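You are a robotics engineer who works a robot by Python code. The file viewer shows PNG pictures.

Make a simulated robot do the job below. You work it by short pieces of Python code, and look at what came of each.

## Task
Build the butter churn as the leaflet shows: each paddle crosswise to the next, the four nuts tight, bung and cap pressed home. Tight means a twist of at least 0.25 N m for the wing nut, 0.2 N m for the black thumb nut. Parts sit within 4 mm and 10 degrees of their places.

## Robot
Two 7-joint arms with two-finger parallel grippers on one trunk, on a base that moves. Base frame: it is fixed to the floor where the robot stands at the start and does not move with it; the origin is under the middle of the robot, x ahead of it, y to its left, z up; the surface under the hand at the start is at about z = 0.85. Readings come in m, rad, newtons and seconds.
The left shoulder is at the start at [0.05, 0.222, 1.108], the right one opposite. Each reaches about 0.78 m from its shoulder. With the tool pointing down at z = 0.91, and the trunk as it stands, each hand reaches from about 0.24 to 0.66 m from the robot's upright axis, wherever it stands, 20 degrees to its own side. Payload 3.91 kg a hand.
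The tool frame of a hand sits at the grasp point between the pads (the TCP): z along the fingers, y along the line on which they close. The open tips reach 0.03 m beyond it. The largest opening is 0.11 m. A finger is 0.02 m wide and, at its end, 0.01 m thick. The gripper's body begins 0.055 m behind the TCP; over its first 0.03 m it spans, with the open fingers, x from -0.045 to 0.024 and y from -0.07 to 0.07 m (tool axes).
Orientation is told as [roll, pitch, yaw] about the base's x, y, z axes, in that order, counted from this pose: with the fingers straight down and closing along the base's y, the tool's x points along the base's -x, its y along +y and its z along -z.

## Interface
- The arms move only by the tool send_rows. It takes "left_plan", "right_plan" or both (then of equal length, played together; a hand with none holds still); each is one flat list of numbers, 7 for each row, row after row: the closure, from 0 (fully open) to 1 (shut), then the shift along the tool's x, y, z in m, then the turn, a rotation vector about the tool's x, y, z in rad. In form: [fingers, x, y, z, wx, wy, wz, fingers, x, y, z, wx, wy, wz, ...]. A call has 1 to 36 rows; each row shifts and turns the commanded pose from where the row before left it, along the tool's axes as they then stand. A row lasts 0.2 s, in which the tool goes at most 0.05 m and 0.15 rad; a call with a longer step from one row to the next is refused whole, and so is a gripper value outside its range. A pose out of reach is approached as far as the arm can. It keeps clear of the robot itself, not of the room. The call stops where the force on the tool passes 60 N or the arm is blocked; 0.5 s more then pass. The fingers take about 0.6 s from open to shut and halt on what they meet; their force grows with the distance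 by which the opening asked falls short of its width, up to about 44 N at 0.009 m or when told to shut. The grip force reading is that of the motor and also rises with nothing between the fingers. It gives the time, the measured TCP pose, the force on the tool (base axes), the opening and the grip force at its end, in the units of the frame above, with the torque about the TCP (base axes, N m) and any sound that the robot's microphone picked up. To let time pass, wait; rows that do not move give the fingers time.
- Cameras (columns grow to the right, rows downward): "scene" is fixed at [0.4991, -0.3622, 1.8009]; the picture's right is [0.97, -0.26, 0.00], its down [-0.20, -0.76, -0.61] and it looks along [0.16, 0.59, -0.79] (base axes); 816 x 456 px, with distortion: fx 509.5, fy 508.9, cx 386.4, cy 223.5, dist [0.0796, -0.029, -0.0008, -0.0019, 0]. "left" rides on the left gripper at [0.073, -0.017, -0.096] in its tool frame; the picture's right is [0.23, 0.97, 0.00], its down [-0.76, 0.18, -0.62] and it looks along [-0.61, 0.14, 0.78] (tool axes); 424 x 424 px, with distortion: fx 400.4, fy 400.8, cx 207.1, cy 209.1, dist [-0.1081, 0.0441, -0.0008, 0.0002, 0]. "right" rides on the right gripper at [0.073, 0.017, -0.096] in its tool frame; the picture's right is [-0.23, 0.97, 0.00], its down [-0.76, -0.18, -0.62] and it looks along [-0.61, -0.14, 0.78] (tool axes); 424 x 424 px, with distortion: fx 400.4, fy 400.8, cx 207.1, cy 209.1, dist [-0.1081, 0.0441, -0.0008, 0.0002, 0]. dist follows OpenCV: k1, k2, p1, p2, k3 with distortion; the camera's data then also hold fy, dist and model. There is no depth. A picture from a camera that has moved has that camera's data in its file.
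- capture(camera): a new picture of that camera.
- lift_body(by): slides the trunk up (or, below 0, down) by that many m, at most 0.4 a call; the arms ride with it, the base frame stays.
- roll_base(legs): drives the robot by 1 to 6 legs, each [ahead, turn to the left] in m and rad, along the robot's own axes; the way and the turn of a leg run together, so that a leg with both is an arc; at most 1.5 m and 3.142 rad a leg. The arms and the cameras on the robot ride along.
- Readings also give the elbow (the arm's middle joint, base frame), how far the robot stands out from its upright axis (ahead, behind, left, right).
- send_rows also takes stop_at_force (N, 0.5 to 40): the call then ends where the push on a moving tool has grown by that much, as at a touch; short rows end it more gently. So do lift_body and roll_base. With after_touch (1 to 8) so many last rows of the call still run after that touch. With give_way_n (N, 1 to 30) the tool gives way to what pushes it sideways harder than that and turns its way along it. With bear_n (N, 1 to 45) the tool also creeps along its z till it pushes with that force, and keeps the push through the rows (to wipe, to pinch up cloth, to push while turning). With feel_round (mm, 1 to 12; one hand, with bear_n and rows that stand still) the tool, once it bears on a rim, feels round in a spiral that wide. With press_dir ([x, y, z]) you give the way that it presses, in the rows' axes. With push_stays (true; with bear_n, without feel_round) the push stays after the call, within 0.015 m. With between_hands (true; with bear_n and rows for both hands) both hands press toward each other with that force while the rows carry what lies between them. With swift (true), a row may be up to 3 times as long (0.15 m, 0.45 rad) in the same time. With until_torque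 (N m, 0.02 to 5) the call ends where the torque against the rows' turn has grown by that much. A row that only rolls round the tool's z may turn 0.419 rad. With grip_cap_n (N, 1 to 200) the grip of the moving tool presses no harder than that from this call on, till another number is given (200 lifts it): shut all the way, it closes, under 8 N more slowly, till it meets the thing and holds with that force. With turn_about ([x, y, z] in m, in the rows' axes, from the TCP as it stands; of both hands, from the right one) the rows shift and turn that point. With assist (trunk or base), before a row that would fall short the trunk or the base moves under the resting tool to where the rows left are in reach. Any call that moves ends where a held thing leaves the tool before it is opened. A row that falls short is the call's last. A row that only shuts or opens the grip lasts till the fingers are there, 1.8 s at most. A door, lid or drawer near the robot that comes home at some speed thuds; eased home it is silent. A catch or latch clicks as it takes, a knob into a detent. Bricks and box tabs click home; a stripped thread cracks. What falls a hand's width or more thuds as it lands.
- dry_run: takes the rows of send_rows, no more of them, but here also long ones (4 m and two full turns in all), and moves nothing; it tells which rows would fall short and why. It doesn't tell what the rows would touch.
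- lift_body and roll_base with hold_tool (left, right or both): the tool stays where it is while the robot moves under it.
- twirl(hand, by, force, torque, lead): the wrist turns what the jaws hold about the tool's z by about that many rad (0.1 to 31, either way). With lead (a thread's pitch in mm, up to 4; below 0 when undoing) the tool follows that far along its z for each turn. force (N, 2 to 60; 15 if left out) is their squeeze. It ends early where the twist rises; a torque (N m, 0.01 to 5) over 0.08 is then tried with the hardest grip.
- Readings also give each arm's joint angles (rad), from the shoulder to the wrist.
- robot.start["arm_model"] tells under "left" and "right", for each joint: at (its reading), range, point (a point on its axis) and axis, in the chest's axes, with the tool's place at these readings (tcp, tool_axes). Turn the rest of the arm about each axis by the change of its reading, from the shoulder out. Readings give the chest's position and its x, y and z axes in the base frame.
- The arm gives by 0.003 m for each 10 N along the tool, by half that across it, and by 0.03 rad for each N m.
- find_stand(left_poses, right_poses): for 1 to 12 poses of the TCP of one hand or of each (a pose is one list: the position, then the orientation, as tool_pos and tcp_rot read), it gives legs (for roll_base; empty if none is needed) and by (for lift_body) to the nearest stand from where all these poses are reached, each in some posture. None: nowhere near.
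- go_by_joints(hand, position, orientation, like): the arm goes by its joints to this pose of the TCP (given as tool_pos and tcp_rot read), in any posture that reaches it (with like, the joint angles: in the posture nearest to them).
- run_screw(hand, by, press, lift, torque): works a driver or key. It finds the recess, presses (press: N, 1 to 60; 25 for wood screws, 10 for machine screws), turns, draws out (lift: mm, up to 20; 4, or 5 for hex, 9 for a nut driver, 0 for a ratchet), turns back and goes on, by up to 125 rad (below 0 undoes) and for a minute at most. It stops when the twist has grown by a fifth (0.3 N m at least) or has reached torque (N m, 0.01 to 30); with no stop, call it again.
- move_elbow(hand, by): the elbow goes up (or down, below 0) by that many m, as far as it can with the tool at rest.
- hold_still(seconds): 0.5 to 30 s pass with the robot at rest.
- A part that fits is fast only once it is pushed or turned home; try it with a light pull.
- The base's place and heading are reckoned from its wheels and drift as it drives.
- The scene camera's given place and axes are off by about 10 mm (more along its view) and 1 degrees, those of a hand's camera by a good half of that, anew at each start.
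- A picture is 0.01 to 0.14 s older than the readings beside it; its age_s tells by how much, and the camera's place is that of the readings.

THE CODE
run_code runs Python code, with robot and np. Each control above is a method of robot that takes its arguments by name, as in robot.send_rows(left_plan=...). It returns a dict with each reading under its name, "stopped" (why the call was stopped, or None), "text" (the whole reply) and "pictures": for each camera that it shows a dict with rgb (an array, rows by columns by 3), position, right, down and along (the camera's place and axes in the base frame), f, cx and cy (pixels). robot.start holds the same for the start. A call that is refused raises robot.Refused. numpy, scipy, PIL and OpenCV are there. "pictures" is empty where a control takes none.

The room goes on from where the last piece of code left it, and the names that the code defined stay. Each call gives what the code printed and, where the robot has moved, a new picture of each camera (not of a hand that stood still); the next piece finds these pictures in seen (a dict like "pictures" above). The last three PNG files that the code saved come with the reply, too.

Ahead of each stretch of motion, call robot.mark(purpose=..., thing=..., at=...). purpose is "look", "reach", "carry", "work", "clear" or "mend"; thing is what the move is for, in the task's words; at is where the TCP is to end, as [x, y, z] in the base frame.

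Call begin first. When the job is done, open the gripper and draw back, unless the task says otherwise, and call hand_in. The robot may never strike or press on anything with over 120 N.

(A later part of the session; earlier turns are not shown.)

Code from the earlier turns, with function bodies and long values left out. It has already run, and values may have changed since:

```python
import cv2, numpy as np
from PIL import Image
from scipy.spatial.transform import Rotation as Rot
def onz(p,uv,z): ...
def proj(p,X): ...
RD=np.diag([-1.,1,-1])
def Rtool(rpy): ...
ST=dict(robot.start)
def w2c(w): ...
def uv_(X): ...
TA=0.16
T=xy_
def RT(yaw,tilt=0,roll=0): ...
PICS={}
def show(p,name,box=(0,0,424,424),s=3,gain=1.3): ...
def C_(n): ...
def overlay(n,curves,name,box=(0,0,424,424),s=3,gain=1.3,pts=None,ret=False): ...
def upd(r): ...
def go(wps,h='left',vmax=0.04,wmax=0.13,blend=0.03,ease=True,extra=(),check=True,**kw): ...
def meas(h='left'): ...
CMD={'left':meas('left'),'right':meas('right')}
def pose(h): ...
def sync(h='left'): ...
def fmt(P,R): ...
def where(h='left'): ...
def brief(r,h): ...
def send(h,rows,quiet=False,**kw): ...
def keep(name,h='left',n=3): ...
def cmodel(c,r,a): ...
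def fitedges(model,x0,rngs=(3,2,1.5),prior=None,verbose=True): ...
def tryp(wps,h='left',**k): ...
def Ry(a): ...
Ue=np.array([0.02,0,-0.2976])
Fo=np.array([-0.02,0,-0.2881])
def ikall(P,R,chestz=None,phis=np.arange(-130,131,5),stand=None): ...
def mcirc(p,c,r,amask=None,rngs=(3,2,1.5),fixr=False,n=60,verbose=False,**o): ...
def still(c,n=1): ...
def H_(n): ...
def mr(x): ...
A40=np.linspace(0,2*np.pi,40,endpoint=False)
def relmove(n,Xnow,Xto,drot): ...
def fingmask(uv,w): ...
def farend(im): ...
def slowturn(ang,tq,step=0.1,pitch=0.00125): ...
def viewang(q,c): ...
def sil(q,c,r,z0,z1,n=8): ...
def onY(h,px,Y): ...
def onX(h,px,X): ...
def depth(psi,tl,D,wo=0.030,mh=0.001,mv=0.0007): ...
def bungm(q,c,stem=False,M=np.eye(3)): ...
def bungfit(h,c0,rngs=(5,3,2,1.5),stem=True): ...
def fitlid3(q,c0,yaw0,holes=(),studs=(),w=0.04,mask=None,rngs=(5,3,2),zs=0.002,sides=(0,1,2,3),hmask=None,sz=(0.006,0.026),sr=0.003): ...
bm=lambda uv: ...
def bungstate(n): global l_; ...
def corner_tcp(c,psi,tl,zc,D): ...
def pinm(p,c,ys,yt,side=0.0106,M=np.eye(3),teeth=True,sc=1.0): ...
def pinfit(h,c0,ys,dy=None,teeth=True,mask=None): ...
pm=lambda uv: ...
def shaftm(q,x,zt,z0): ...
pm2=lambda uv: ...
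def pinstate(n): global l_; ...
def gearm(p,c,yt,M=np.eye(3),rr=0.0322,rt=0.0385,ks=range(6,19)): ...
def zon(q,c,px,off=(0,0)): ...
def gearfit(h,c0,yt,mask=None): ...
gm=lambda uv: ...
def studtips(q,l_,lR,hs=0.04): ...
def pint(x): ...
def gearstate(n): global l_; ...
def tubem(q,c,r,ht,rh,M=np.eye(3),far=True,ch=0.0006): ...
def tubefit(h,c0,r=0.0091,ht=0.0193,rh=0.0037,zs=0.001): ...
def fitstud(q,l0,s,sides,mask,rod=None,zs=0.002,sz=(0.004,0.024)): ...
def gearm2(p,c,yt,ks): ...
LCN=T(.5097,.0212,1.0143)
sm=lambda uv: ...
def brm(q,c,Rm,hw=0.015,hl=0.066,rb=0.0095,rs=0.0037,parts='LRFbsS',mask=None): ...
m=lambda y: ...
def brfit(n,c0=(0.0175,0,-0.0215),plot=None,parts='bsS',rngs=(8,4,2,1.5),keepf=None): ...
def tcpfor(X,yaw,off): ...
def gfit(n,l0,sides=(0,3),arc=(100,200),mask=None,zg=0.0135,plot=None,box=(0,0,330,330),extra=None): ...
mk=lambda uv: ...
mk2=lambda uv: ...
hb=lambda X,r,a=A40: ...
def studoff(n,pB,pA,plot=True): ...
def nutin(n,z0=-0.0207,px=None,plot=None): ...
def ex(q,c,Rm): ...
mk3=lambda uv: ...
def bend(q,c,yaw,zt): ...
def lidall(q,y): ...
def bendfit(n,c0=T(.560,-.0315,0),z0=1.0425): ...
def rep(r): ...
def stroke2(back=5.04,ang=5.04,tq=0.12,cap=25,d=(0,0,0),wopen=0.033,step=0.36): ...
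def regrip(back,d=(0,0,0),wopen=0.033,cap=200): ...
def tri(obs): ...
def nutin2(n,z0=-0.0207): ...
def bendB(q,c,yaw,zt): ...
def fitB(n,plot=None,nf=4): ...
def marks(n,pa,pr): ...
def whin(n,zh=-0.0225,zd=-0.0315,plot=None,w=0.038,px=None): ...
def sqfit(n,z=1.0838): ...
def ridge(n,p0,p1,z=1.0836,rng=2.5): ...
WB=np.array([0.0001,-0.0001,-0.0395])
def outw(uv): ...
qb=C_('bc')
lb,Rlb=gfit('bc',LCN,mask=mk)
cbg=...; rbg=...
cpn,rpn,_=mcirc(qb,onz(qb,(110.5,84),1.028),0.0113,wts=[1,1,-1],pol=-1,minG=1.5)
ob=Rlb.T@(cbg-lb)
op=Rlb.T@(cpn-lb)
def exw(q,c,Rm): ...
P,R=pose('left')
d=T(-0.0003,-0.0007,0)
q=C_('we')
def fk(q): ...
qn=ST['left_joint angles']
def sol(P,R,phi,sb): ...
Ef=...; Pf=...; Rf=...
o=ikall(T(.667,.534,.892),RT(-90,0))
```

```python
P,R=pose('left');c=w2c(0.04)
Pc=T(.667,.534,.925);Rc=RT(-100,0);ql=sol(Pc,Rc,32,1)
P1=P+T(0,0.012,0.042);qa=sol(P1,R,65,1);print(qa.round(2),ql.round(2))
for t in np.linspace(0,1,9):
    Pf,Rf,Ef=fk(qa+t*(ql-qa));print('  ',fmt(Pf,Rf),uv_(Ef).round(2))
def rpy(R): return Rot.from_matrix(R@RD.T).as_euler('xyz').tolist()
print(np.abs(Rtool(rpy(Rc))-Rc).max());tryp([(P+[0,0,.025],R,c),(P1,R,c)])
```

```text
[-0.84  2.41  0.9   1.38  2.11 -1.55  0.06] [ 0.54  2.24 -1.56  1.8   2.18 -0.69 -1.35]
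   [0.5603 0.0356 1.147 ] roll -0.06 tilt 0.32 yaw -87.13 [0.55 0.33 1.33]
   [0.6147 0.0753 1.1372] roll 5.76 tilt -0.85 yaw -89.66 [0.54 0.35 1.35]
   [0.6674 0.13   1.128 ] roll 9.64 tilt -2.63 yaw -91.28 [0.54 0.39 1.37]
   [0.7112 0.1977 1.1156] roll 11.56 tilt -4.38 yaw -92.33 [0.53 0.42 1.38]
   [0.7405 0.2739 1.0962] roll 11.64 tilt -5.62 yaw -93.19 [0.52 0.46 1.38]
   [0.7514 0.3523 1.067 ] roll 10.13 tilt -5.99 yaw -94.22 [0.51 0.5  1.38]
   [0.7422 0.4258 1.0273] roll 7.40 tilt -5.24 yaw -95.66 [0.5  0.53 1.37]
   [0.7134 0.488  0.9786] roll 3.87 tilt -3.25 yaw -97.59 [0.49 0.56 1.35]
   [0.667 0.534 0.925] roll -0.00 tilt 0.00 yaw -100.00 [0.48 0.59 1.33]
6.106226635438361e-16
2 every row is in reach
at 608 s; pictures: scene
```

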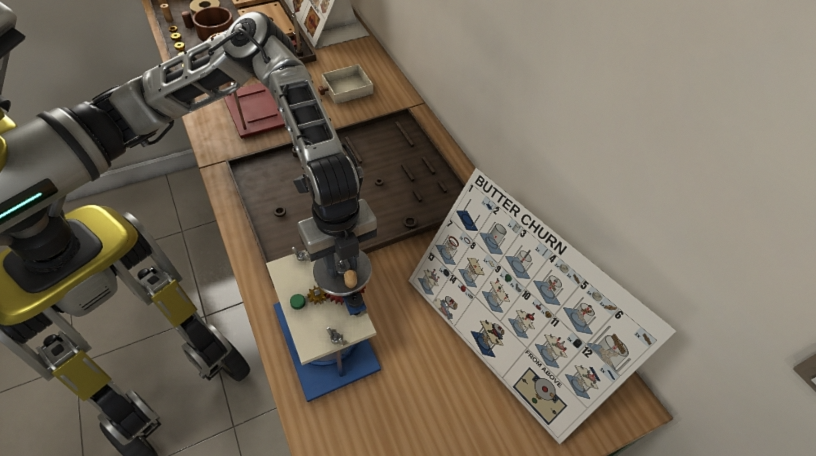

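```python
robot.mark(purpose='clear',thing='crank wheel',at=P1.tolist())
send('left',still(c,1))
go([(P+[0,0,.025],R,c),(P1,R,c)],blend=0.01,ease=False)
keep('wf');show(PICS['wf'],'b.png',s=2,gain=1.2)
Pc=T(.667,.534,.945);ql=sol(Pc,Rc,32,1)
robot.mark(purpose='reach',thing='red cap',at=T(.667,.534,.891).tolist())
r=upd(robot.go_by_joints(hand='left',position=Pc.tolist(),orientation=rpy(Rc),like=ql.tolist()));brief(r,'left')
CMD['left']=(Pc,Rc);where()
keep('ca');show(PICS['ca'],'a.png',s=2.5,gain=1.4)
```

```text
t=608.9 left F [-0.3  0.8  0.9] T [0.   0.   0.03] w 0.04 gf 0.1 elb [0.54 0.31 1.33] q [-0.887, 2.447, 0.82, 1.398, 2.122, -1.419, 0.059] chest z 1.1865 stopped: None
t=609.8 left F [ 0.8  0.1 -0.3] T [ 0.    0.   -0.06] w 0.04 gf 0.1 elb [0.54 0.32 1.34] q [-0.81, 2.44, 0.834, 1.382, 2.152, -1.51, 0.045] chest z 1.1865 stopped: None
   cmd  [0.5603 0.0356 1.147 ] roll -0.06 tilt 0.32 yaw -87.13
   read [0.5589 0.0356 1.1473] roll -0.11 tilt 0.34 yaw -87.15
   cam  [0.5595 0.0336 1.1467] roll -0.03 tilt 0.31 yaw -87.17
t=614.1 left F [-0.3  0.9  0.2] T [-0.02  0.01  0.02] w 0.04 gf 0.1 elb [0.47 0.59 1.34] q [0.541, 2.285, -1.531, 1.819, 2.197, -0.724, -1.368] chest z 1.1875 stopped: None
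   cmd  [0.667 0.534 0.945] roll 0.00 tilt -0.00 yaw -100.00
   read [0.6664 0.536  0.9461] roll 0.29 tilt 0.06 yaw -100.04
   cam  [0.6662 0.5331 0.9443] roll 0.29 tilt 0.15 yaw -99.98
at 614 s; pictures: scene, left, b.png, a.png
```

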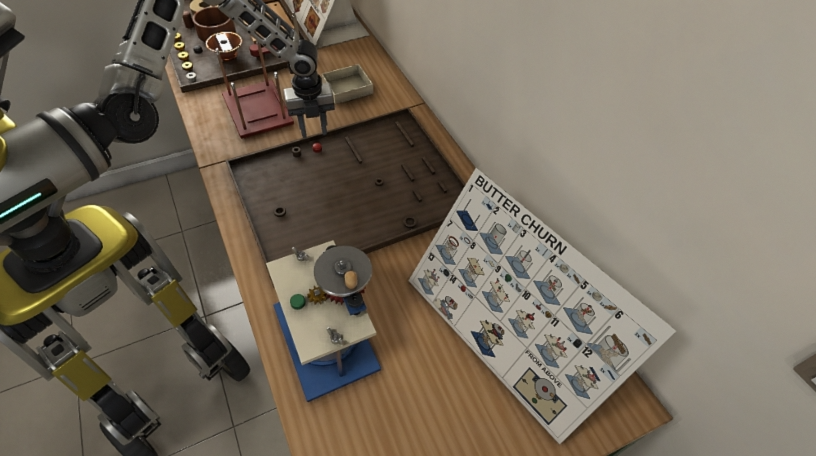

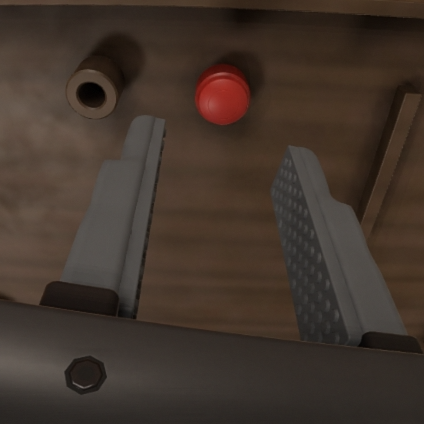

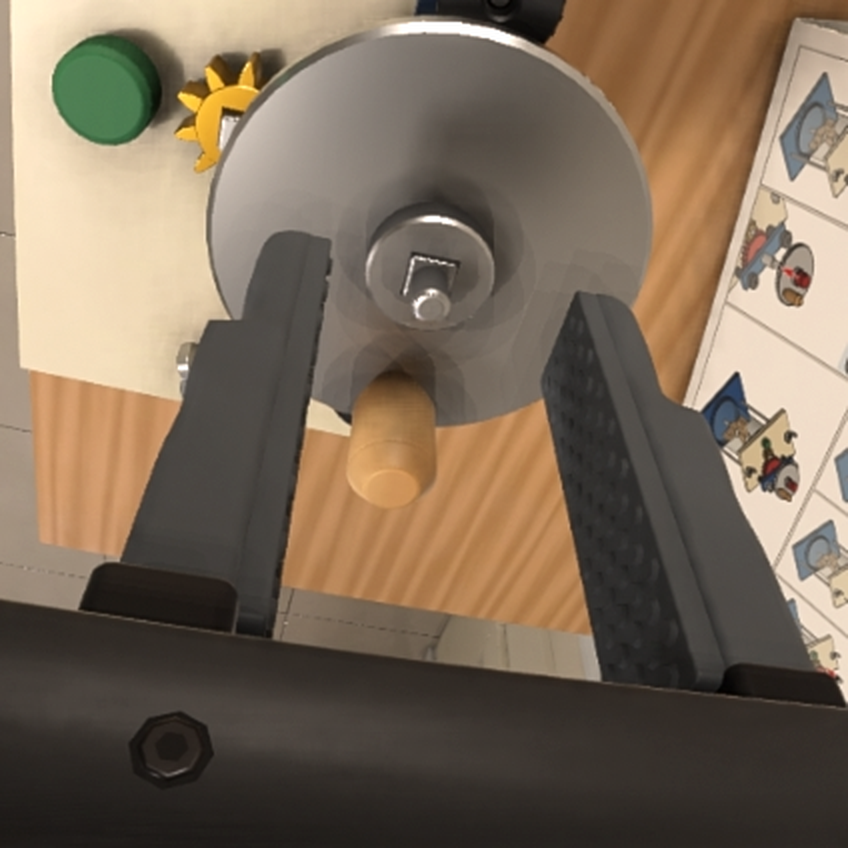

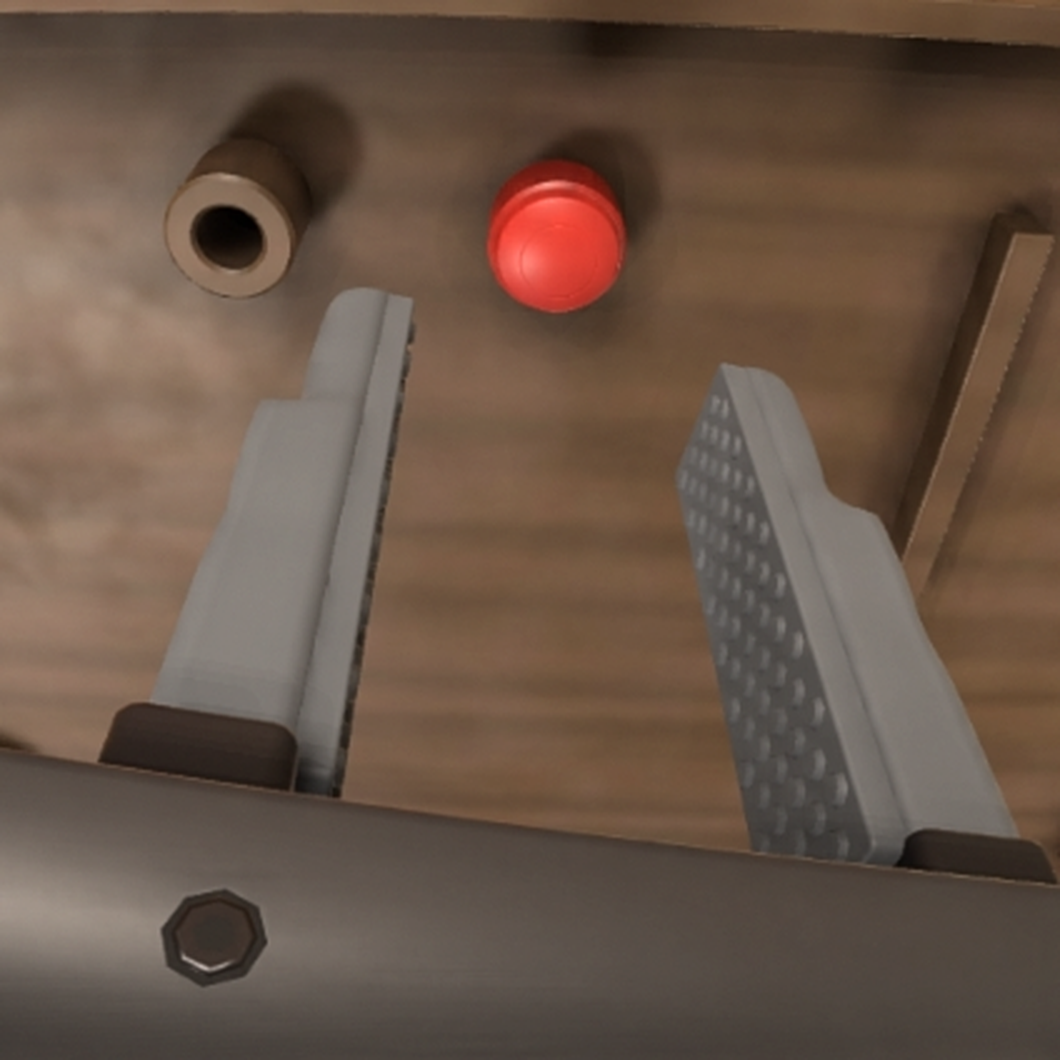

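```python
q=C_('ca');RW=dict(wts=[1,-1,0],pol=-1,minG=2)
def capm(q,c,r,h1):
    a0=viewang(q,c)
    return [(q,*cmodel(c,r-0.0002,a0+np.pi+np.radians(np.linspace(-65,65,24))),RW),(q,*sil(q,c,r,c[2]+0.002,c[2]+h1,6),dict(wts=[1,-1,0],minG=2))]
c0=onz(q,(222.5,90),.8565)
y,pts=fitedges(lambda y:capm(q,np.array([y[0],y[1],.857]),y[2],0.012),[*T(.667,.535,0)[:2],0.012],rngs=(8,5,3,2,1.5));cc=np.array([y[0],y[1],.857]);rc_=y[2];print(uv_(cc),rc_)
fw=np.array([np.cos(viewang(q,cc)),np.sin(viewang(q,cc))])
print('rim z',zon(q,cc,np.array([222.5,72.5]),off=-fw*rc_),'top z',zon(q,cc,np.array([222.3,105.5])),'tcp',uv_(q['tP']))
overlay('ca',[X for _,X,_,_ in capm(q,cc,rc_,0.012)]+[cmodel(cc+[0,0,.014],rc_,A40)[0]],'a.png',box=(180,50,265,135),s=11,gain=1.3,pts=pts)
```

```text
fit n=36 med|e|=0.08
[0.6685 0.5342 0.857 ] 0.011991593162271037
rim z (np.float64(0.8688), array([-2.4,  0.2])) top z (np.float64(0.8746), array([ 0.7, -0.1])) tcp [0.6662 0.5331 0.9443]
at 614 s; pictures: a.png
```

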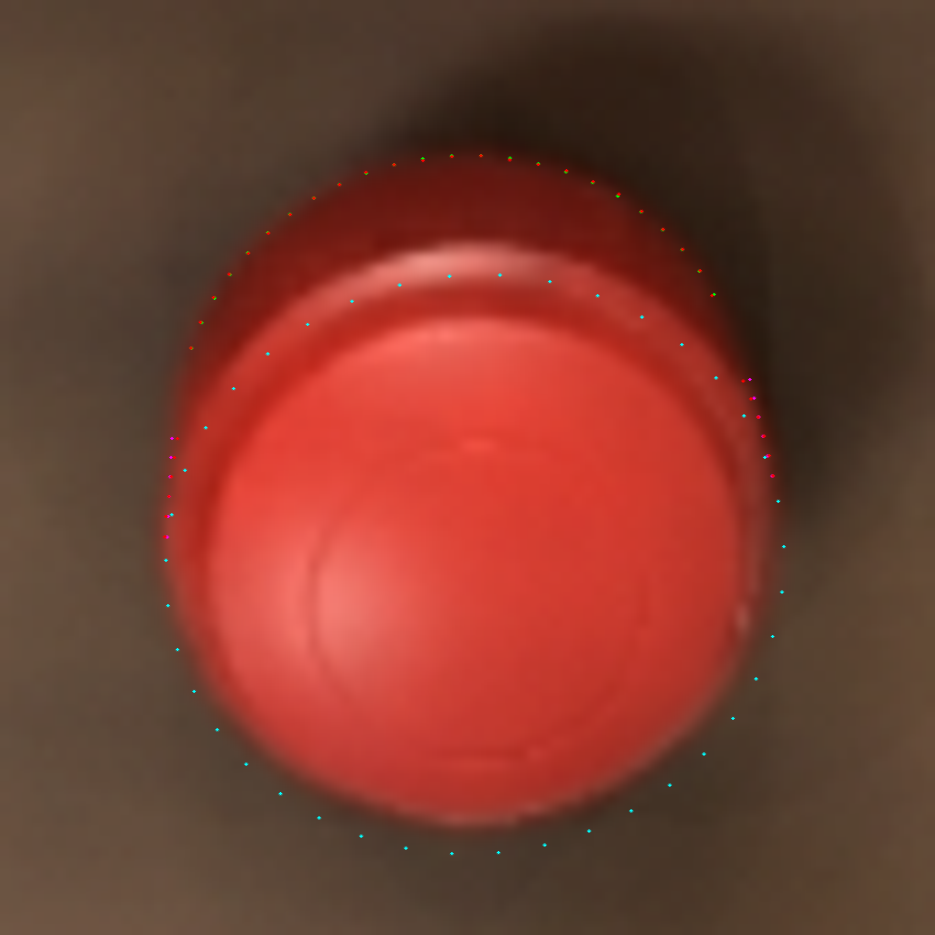

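```python
Pn,Rn=relmove('ca',q['tP'],np.array([cc[0],cc[1],.8892]),[0,0,0]);print(fmt(Pn,Rn))
go([(Pn+[0,0,0.012],Rn,w2c(0.036))],ease=False)
r=go([(Pn,Rn,w2c(0.034))],ease=False,stop_at_force=4)
keep('cb');show(PICS['cb'],'a.png',s=2.5,gain=1.4)
def capin(n,zb=-0.0325,plot=None):
    h=H_(n)
    m=lambda y:[(h,*cmodel([y[0],y[1],zb+0.0005],0.0118,viewang(h,[0,0,0])+np.pi+np.radians(np.linspace(-55,55,24))),RW),(h,*cmodel([y[0],y[1],zb+0.0138+y[2]],0.0104,np.radians(np.linspace(-50,50,16))),dict(wts=[1,-1,0],pol=-1,minG=2))]
    y,pts=fitedges(m,[0,0,0],rngs=(10,6,3,2,1.5));print('cap foot in hand',y.round(4))
    if plot: overlay(h,[X for _,X,_,_ in m(y)],plot,box=(160,100,290,230),s=7,gain=1.3,pts=pts)
    return y
_=capin('cb',zb=.8565-C_('cb')['tP'][2],plot='b.png')
```

```text
[0.6693 0.5351 0.8899] roll 0.00 tilt -0.00 yaw -100.00
t=615.1 left F [0.3 0.1 0.5] T [ 0.    0.01 -0.01] w 0.0362 gf 0.0 elb [0.5  0.59 1.32] q [0.541, 2.168, -1.595, 1.768, 2.161, -0.641, -1.34] chest z 1.1875 stopped: None
   cmd  [0.6693 0.5351 0.9019] roll 0.00 tilt -0.00 yaw -100.00
   read [0.6682 0.5347 0.9022] roll 0.06 tilt -0.00 yaw -100.04
   cam  [0.6681 0.5334 0.9032] roll 0.06 tilt 0.09 yaw -99.85
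t=616.1 left F [0.2 0.7 0.4] T [-0.03  0.01  0.01] w 0.0339 gf 0.0 elb [0.5  0.59 1.31] q [0.545, 2.135, -1.621, 1.749, 2.155, -0.614, -1.34] chest z 1.1875 stopped: None
   cmd  [0.6693 0.5351 0.8899] roll 0.00 tilt -0.00 yaw -100.00
   read [0.6695 0.5354 0.8902] roll 0.06 tilt 0.11 yaw -100.04
   cam  [0.67   0.5342 0.8904] roll 0.04 tilt 0.08 yaw -99.93
   fit n=40 med|e|=0.07
cap foot in hand [ 0.0015 -0.0006  0.0014]
at 616 s; pictures: scene, left, a.png, b.png
```

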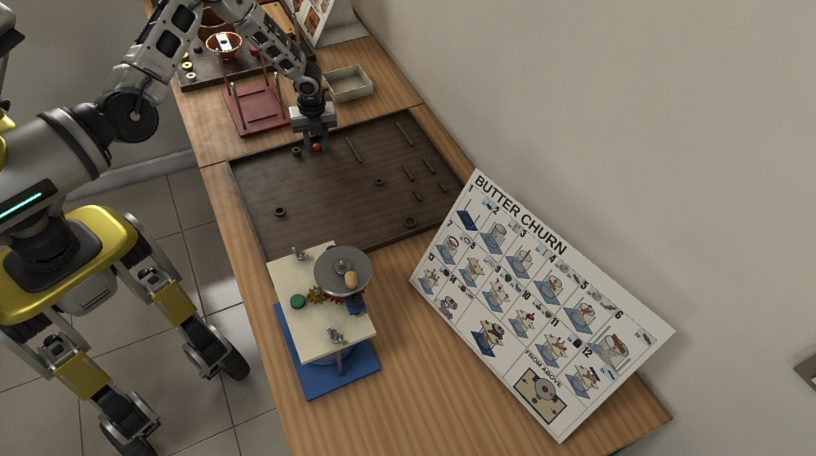

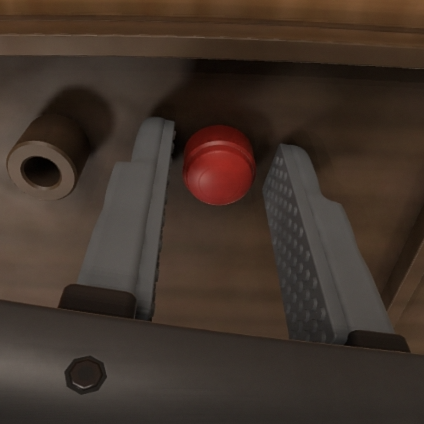

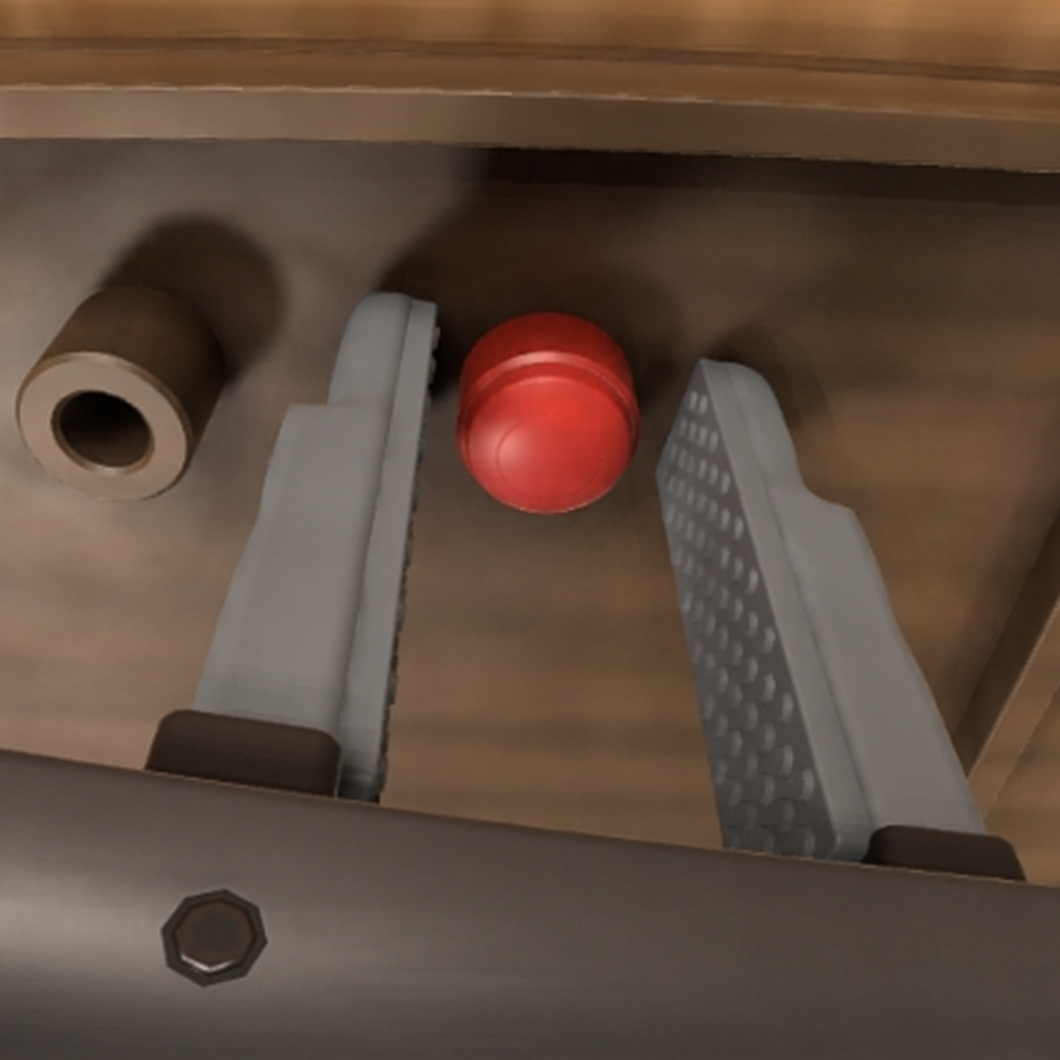

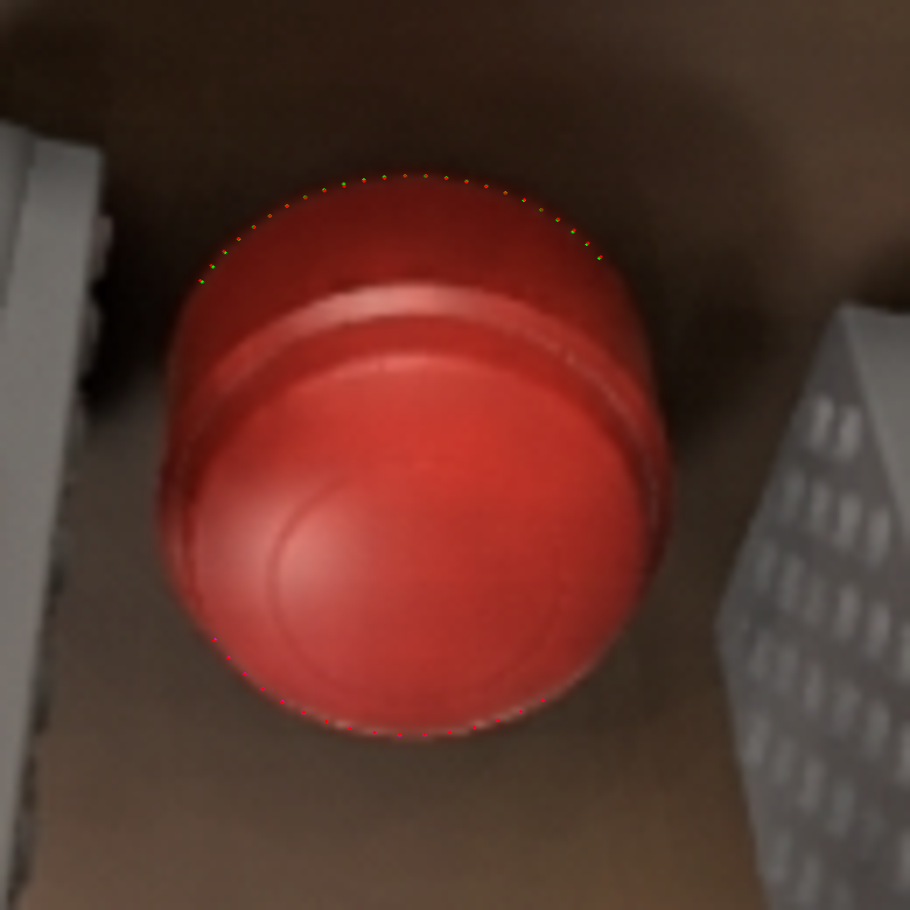

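```python
dl=RD@np.array([0.0013,-0.0005,-0.0008])
send('left',[[w2c(0.03),*dl,0,0,0],[1.0,0,0,0,0,0,0]],grip_cap_n=200)
keep('cc');show(PICS['cc'],'a.png',s=2.5,gain=1.4);where()
zb=.8565-meas()[0][2];print(zb);yc=capin('cc',zb=zb,plot='b.png')
```

```text
t=616.9 left F [-0.3 -0.5  0.1] T [ 0.01  0.02 -0.02] w 0.0226 gf 43.9 elb [0.5  0.59 1.31] q [0.539, 2.136, -1.616, 1.756, 2.152, -0.611, -1.332] chest z 1.1875 stopped: None
   cmd  [0.6686 0.5339 0.8891] roll 0.00 tilt -0.00 yaw -100.00
   read [0.6686 0.5337 0.8904] roll 0.06 tilt 0.11 yaw -100.04
   cam  [0.6689 0.5319 0.8886] roll 0.06 tilt 0.04 yaw -99.99
-0.032986300164216775
   fit n=40 med|e|=0.08
cap foot in hand [0.     0.0001 0.0012]
at 617 s; pictures: scene, left, a.png, b.png
```

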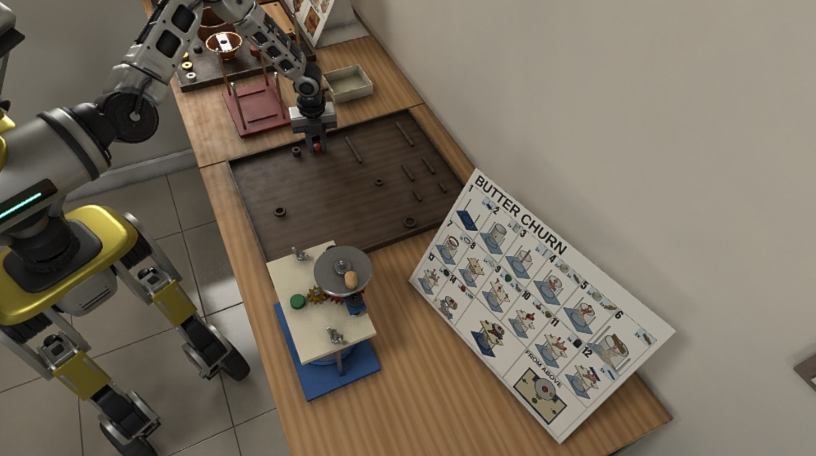

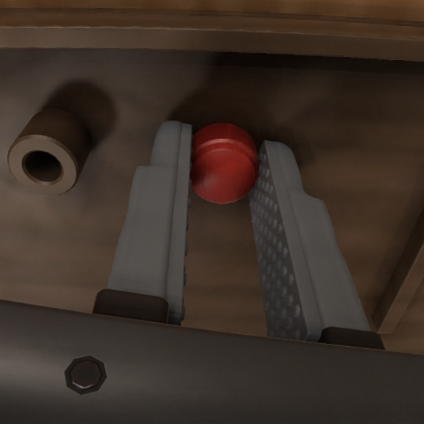

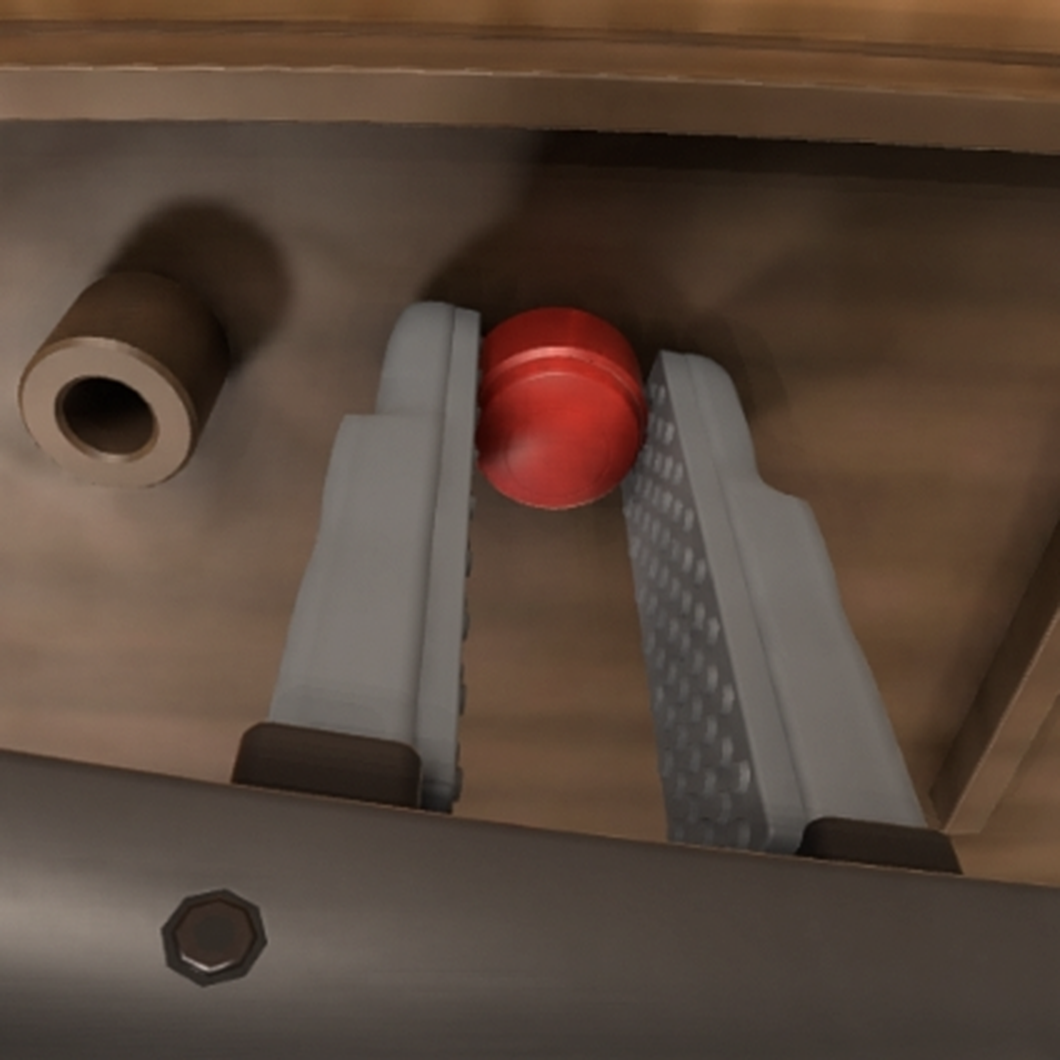

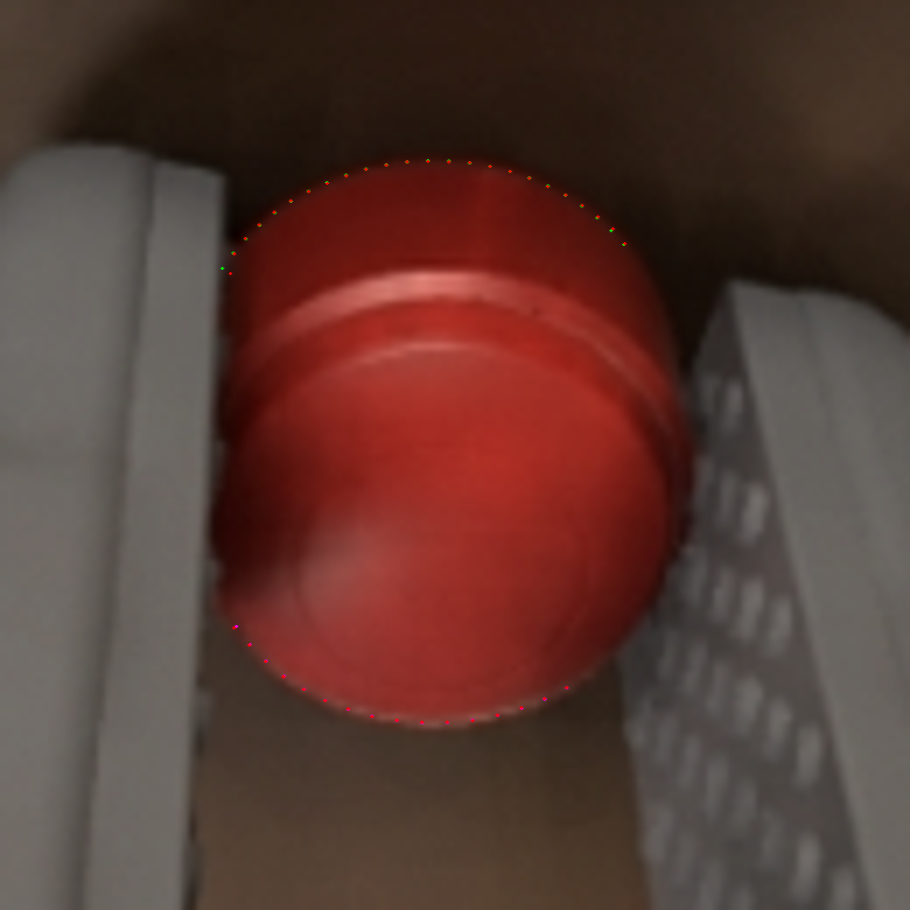

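```python
sync();P,R=pose('left');CPB=np.array([0,0.0001,-0.033])
Rt=RT(-90,0);Pt=tcpfor(T(.5605,.0225,1.104),-90,CPB)
wps=[(P+[0,0,.05],R,1.0),(T(.68,.40,1.0),RT(-97,0),1.0),(T(.66,.24,1.07),RT(-94,0),1.0),(T(.60,.11,1.15),RT(-91,0),1.0),(Pt+[0,0,.018],Rt,1.0),(Pt,Rt,1.0)]
if tryp(wps,blend=0.025) and tryp(wps+[(Pt-[0,0,.025],Rt,1.0)],blend=0.025):
    robot.mark(purpose='carry',thing='red cap',at=(Pt-[0,0,0.02]).tolist())
    go(wps,blend=0.025)
    keep('cd');show(PICS['cd'],'a.png',s=2.5,gain=1.2);yc=capin('cd',zb=-0.033)
```

```text
18 every row is in reach
18 every row is in reach
t=621.0 left F [1.1 0.1 0. ] T [-0.   -0.01 -0.01] w 0.0226 gf 44.4 elb [0.54 0.31 1.34] q [-0.857, 2.485, 0.826, 1.321, 2.166, -1.491, -0.028] chest z 1.188 stopped: None
   cmd  [0.5604 0.0225 1.137 ] roll 0.00 tilt -0.00 yaw -90.00
   read [0.5616 0.0216 1.1359] roll -0.23 tilt -0.11 yaw -90.07
   cam  [0.5596 0.0204 1.1359] roll -0.13 tilt -0.14 yaw -90.06
   fit n=38 med|e|=0.10
cap foot in hand [-0.      0.0002  0.0012]
at 621 s; pictures: scene, left, a.png
```

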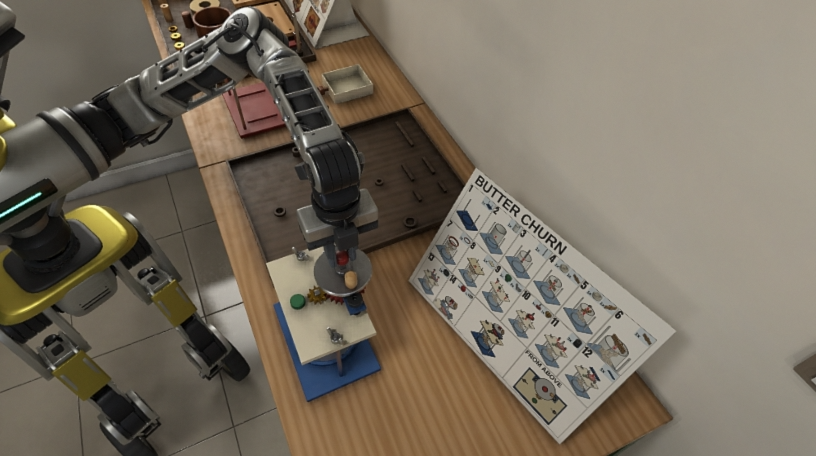

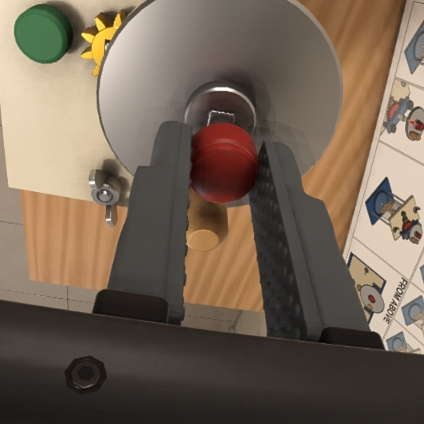

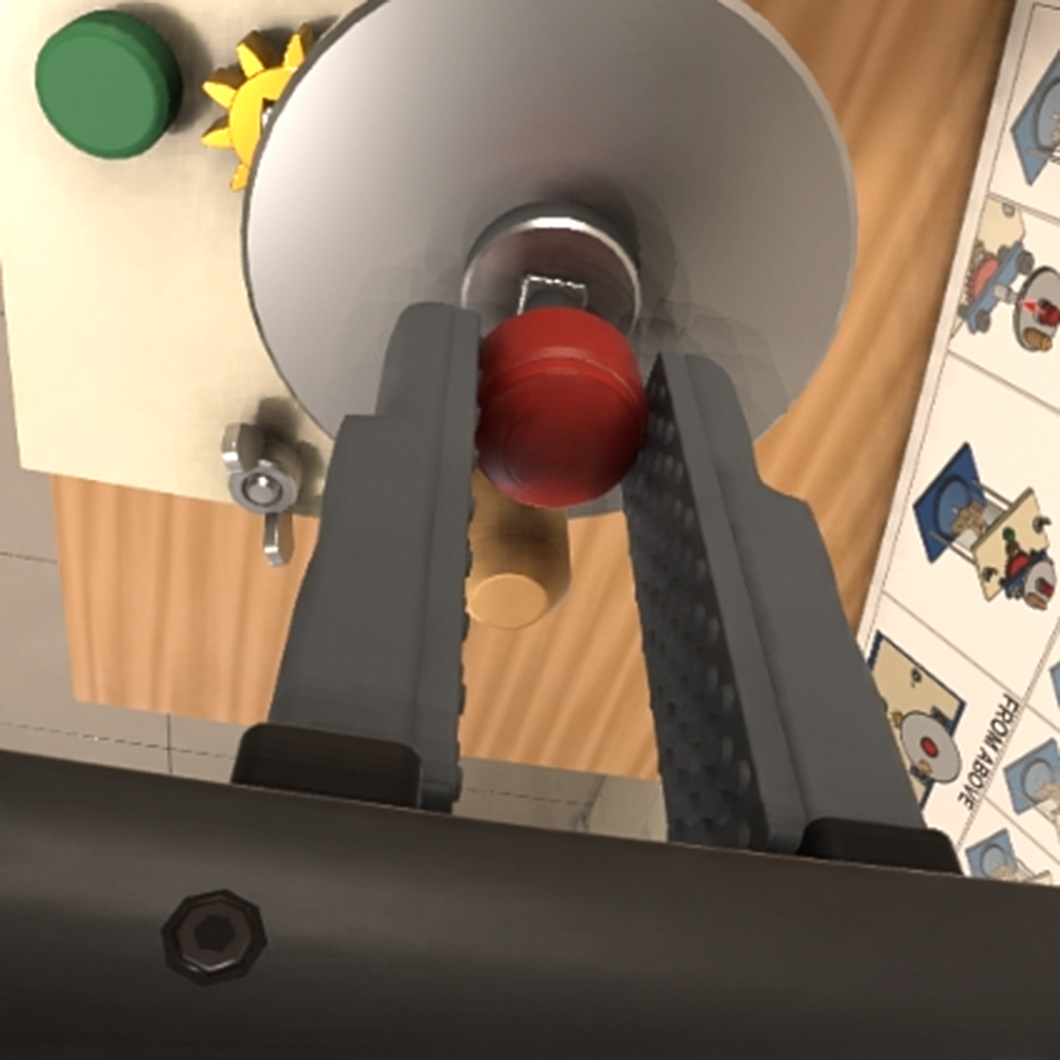

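```python
def discfit(n,w):
    q=C_(n);a=np.linspace(0,2*np.pi,90,endpoint=False);c0=T(.5605,.0225,1.0735)
    uv=proj(q,cmodel(c0,0.0497,a)[0]);k=fingmask(uv,w)&~((uv[:,0]>160)&(uv[:,0]<260))&(uv[:,1]>70);a=a[k]
    y,pts=fitedges(lambda y:[(q,*cmodel(y,0.0497,a),dict(minG=2))],c0,rngs=(6,3,2,1.5));print(n,'disc',uv_(y));return y,pts
d0,_=discfit('wf',0.04);d1,pts=discfit('cd',0.0226)
q0=C_('wf');ct,rt,_=mcirc(q0,onz(q0,(215.3,152.5),d0[2]+0.0215),0.0028,minG=1.5);print('tip wf',uv_(ct),rt)
ridge('wf',(206.5,128.5),(228.5,131.5),z=d0[2]+0.0105);ridge('cd',(210,111),(233.5,114),z=d1[2]+0.0105)
q=C_('cd');print('cap',uv_(q['tP']+q['tR']@RD@CPB),'tip now',uv_(ct-d0+d1))
a=overlay('cd',[cmodel(d1,0.0497,A40)[0]],'',box=(80,0,360,230),s=3,gain=1.1,pts=pts,ret=True);b=overlay('wf',[cmodel(ct,rt,A40)[0]],'',box=(180,95,260,172),s=690/77,gain=1.2,ret=True)
Image.fromarray(np.hstack([a,b[:a.shape[0]] if b.shape[0]>=a.shape[0] else np.pad(b,((0,a.shape[0]-b.shape[0]),(0,0),(0,0)))])).save('a.png')
```

```text
fit n=21 med|e|=0.08
wf disc [0.5613 0.0216 1.0724]
   fit n=24 med|e|=0.11
cd disc [0.5594 0.0223 1.073 ]
tip wf [0.5614 0.0218 1.0939] 0.0037315227180188247
wf edge angle 2.86 mid [0.5612 0.0261 1.0829]
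cd edge angle 2.3 mid [0.5591 0.0267 1.0835]
cap [0.5597 0.0205 1.1029] tip now [0.5595 0.0225 1.0945]
at 621 s; pictures: a.png
```

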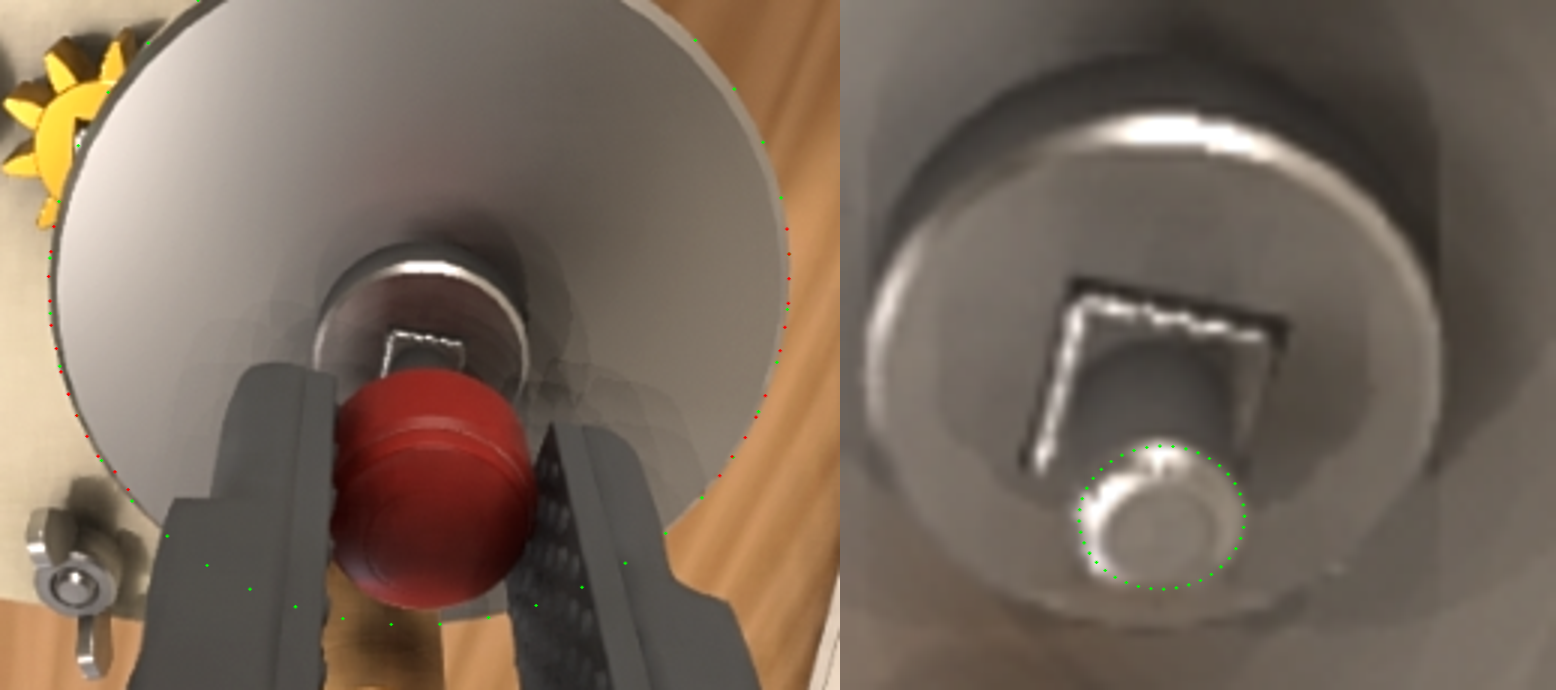

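```python
P,R=pose('left');d=T(-0.0003,0.0017,0)
go([(P+d-[0,0,0.004],R,1.0,0.002),(P+d-[0,0,0.022],R,1.0,0.002)],blend=0.001,ease=False,stop_at_force=3.5)
keep('ce');show(PICS['ce'],'a.png',s=2.5,gain=1.2)
q=C_('ce');d2,_=discfit('ce',0.0226);print('cap',uv_(q['tP']+q['tR']@RD@CPB),'above disc',(q['tP']+q['tR']@RD@CPB-d2)[2].round(4));yc=capin('ce',zb=-0.033)
```

```text
t=622.9 left F [ 1.3  1.2 -0.2] T [0.01 0.01 0.01] w 0.0226 gf 43.5 elb [0.54 0.31 1.34] q [-0.857, 2.47, 0.817, 1.354, 2.157, -1.468, -0.017] chest z 1.188 stopped: stopped in row 7 (left hand): the force on the tool changed by as much as was asked; the commanded pose now lies on the row's line, as far along as the tool got
    stopped in row 7 (left hand): the force on the tool changed by as much as was asked; the commanded pose now lies on the row's line, as far along as the tool got
   cmd  [0.5605 0.0237 1.1268] roll -0.17 tilt -0.13 yaw -90.08
   read [0.5598 0.0249 1.1265] roll -0.23 tilt -0.11 yaw -90.07
   cam  [0.5612 0.0225 1.1272] roll -0.11 tilt -0.15 yaw -90.09
   fit n=28 med|e|=0.13
ce disc [0.5617 0.021  1.0731]
cap [0.5612 0.0226 1.0942] above disc 0.0211
   fit n=40 med|e|=0.11
cap foot in hand [-0.      0.0001  0.0013]
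at 623 s; pictures: scene, left, a.png
```

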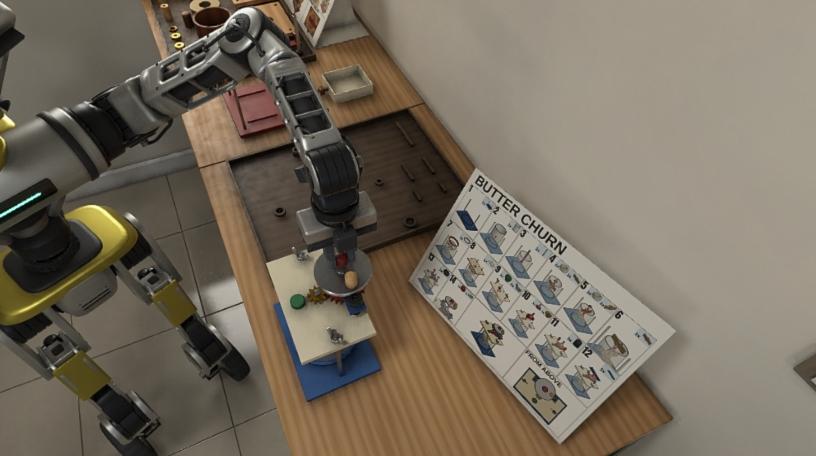

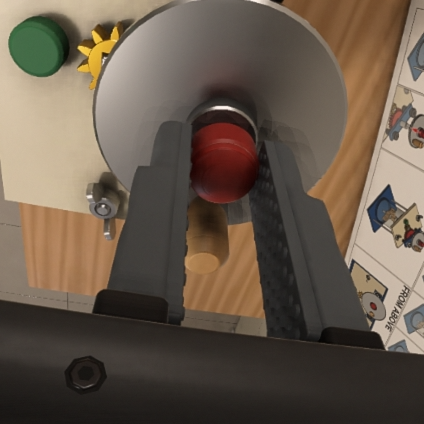

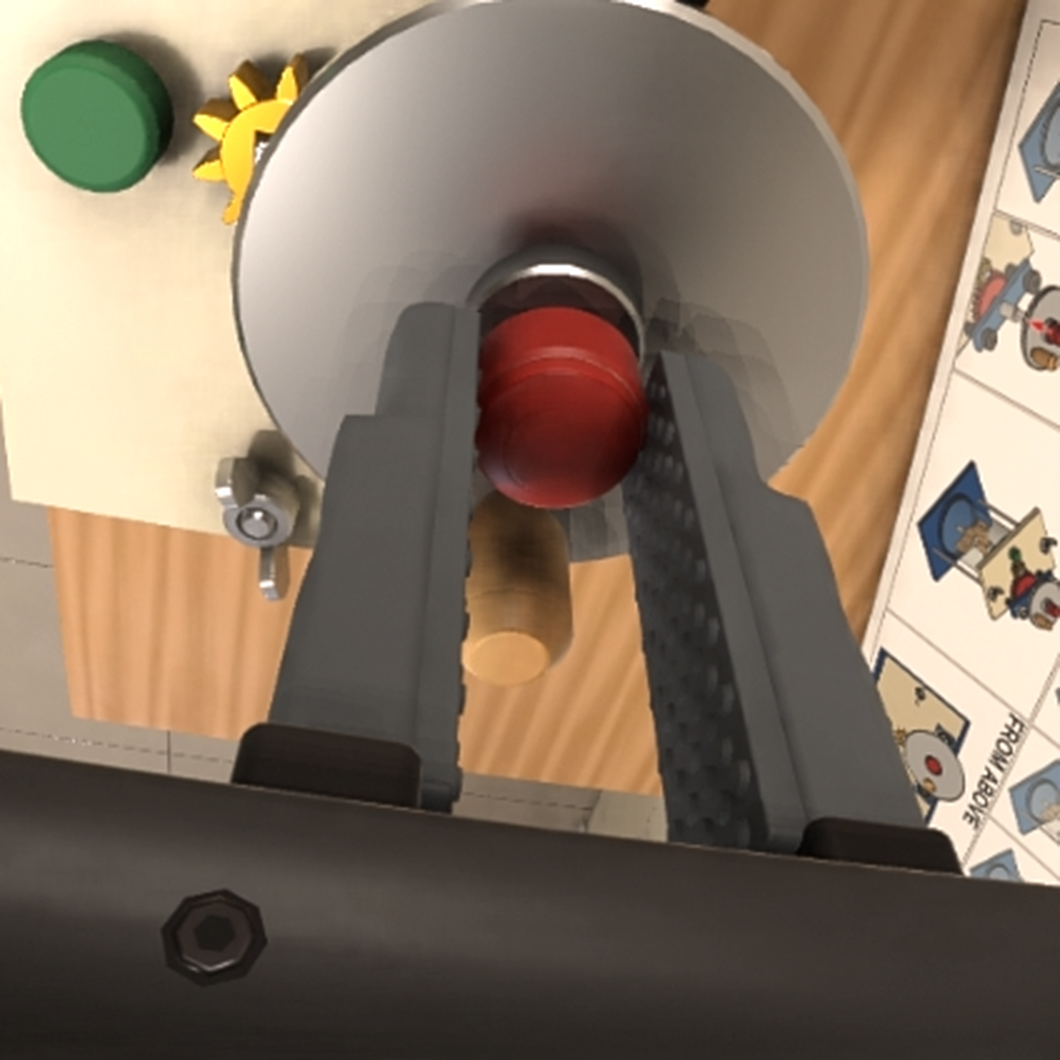

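```python
P,R=pose('left');dl=R.T@T(0.0001,-0.0003,0)
r=send('left',[[1.0,dl[0],dl[1],0,0,0,0]]*4+still(1.0,6),bear_n=4,give_way_n=2,quiet=True);rep(r);where()
keep('cf');show(PICS['cf'],'a.png',s=2.5,gain=1.2)
q=C_('cf');d2,_=discfit('cf',0.0226);print('cap',uv_(q['tP']+q['tR']@RD@CPB),'above disc',(q['tP']+q['tR']@RD@CPB-d2)[2].round(4));yc=capin('cf',zb=-0.033)
```

```text
t=625.1 P [0.5604 0.0232 1.1214] yaw -90.1 tilt 0.13 F [ 0.7 -2.5  1. ] T [-0.0506 -0.0627  0.01  ] w 0.0226 q [-0.867, 2.47, 0.815, 1.358, 2.152, -1.454, -0.014] None
[]
   cmd  [0.5605 0.0227 1.121 ] roll -0.09 tilt -0.05 yaw -90.09
   read [0.5604 0.0232 1.1214] roll -0.11 tilt -0.06 yaw -90.07
   cam  [0.5607 0.0222 1.1206] roll -0.06 tilt -0.05 yaw -90.11
   fit n=28 med|e|=0.09
cf disc [0.561  0.0225 1.0715]
cap [0.5608 0.0222 1.0876] above disc 0.0161
   fit n=40 med|e|=0.13
cap foot in hand [-0.      0.0001  0.0013]
at 625 s; pictures: scene, left, a.png
```

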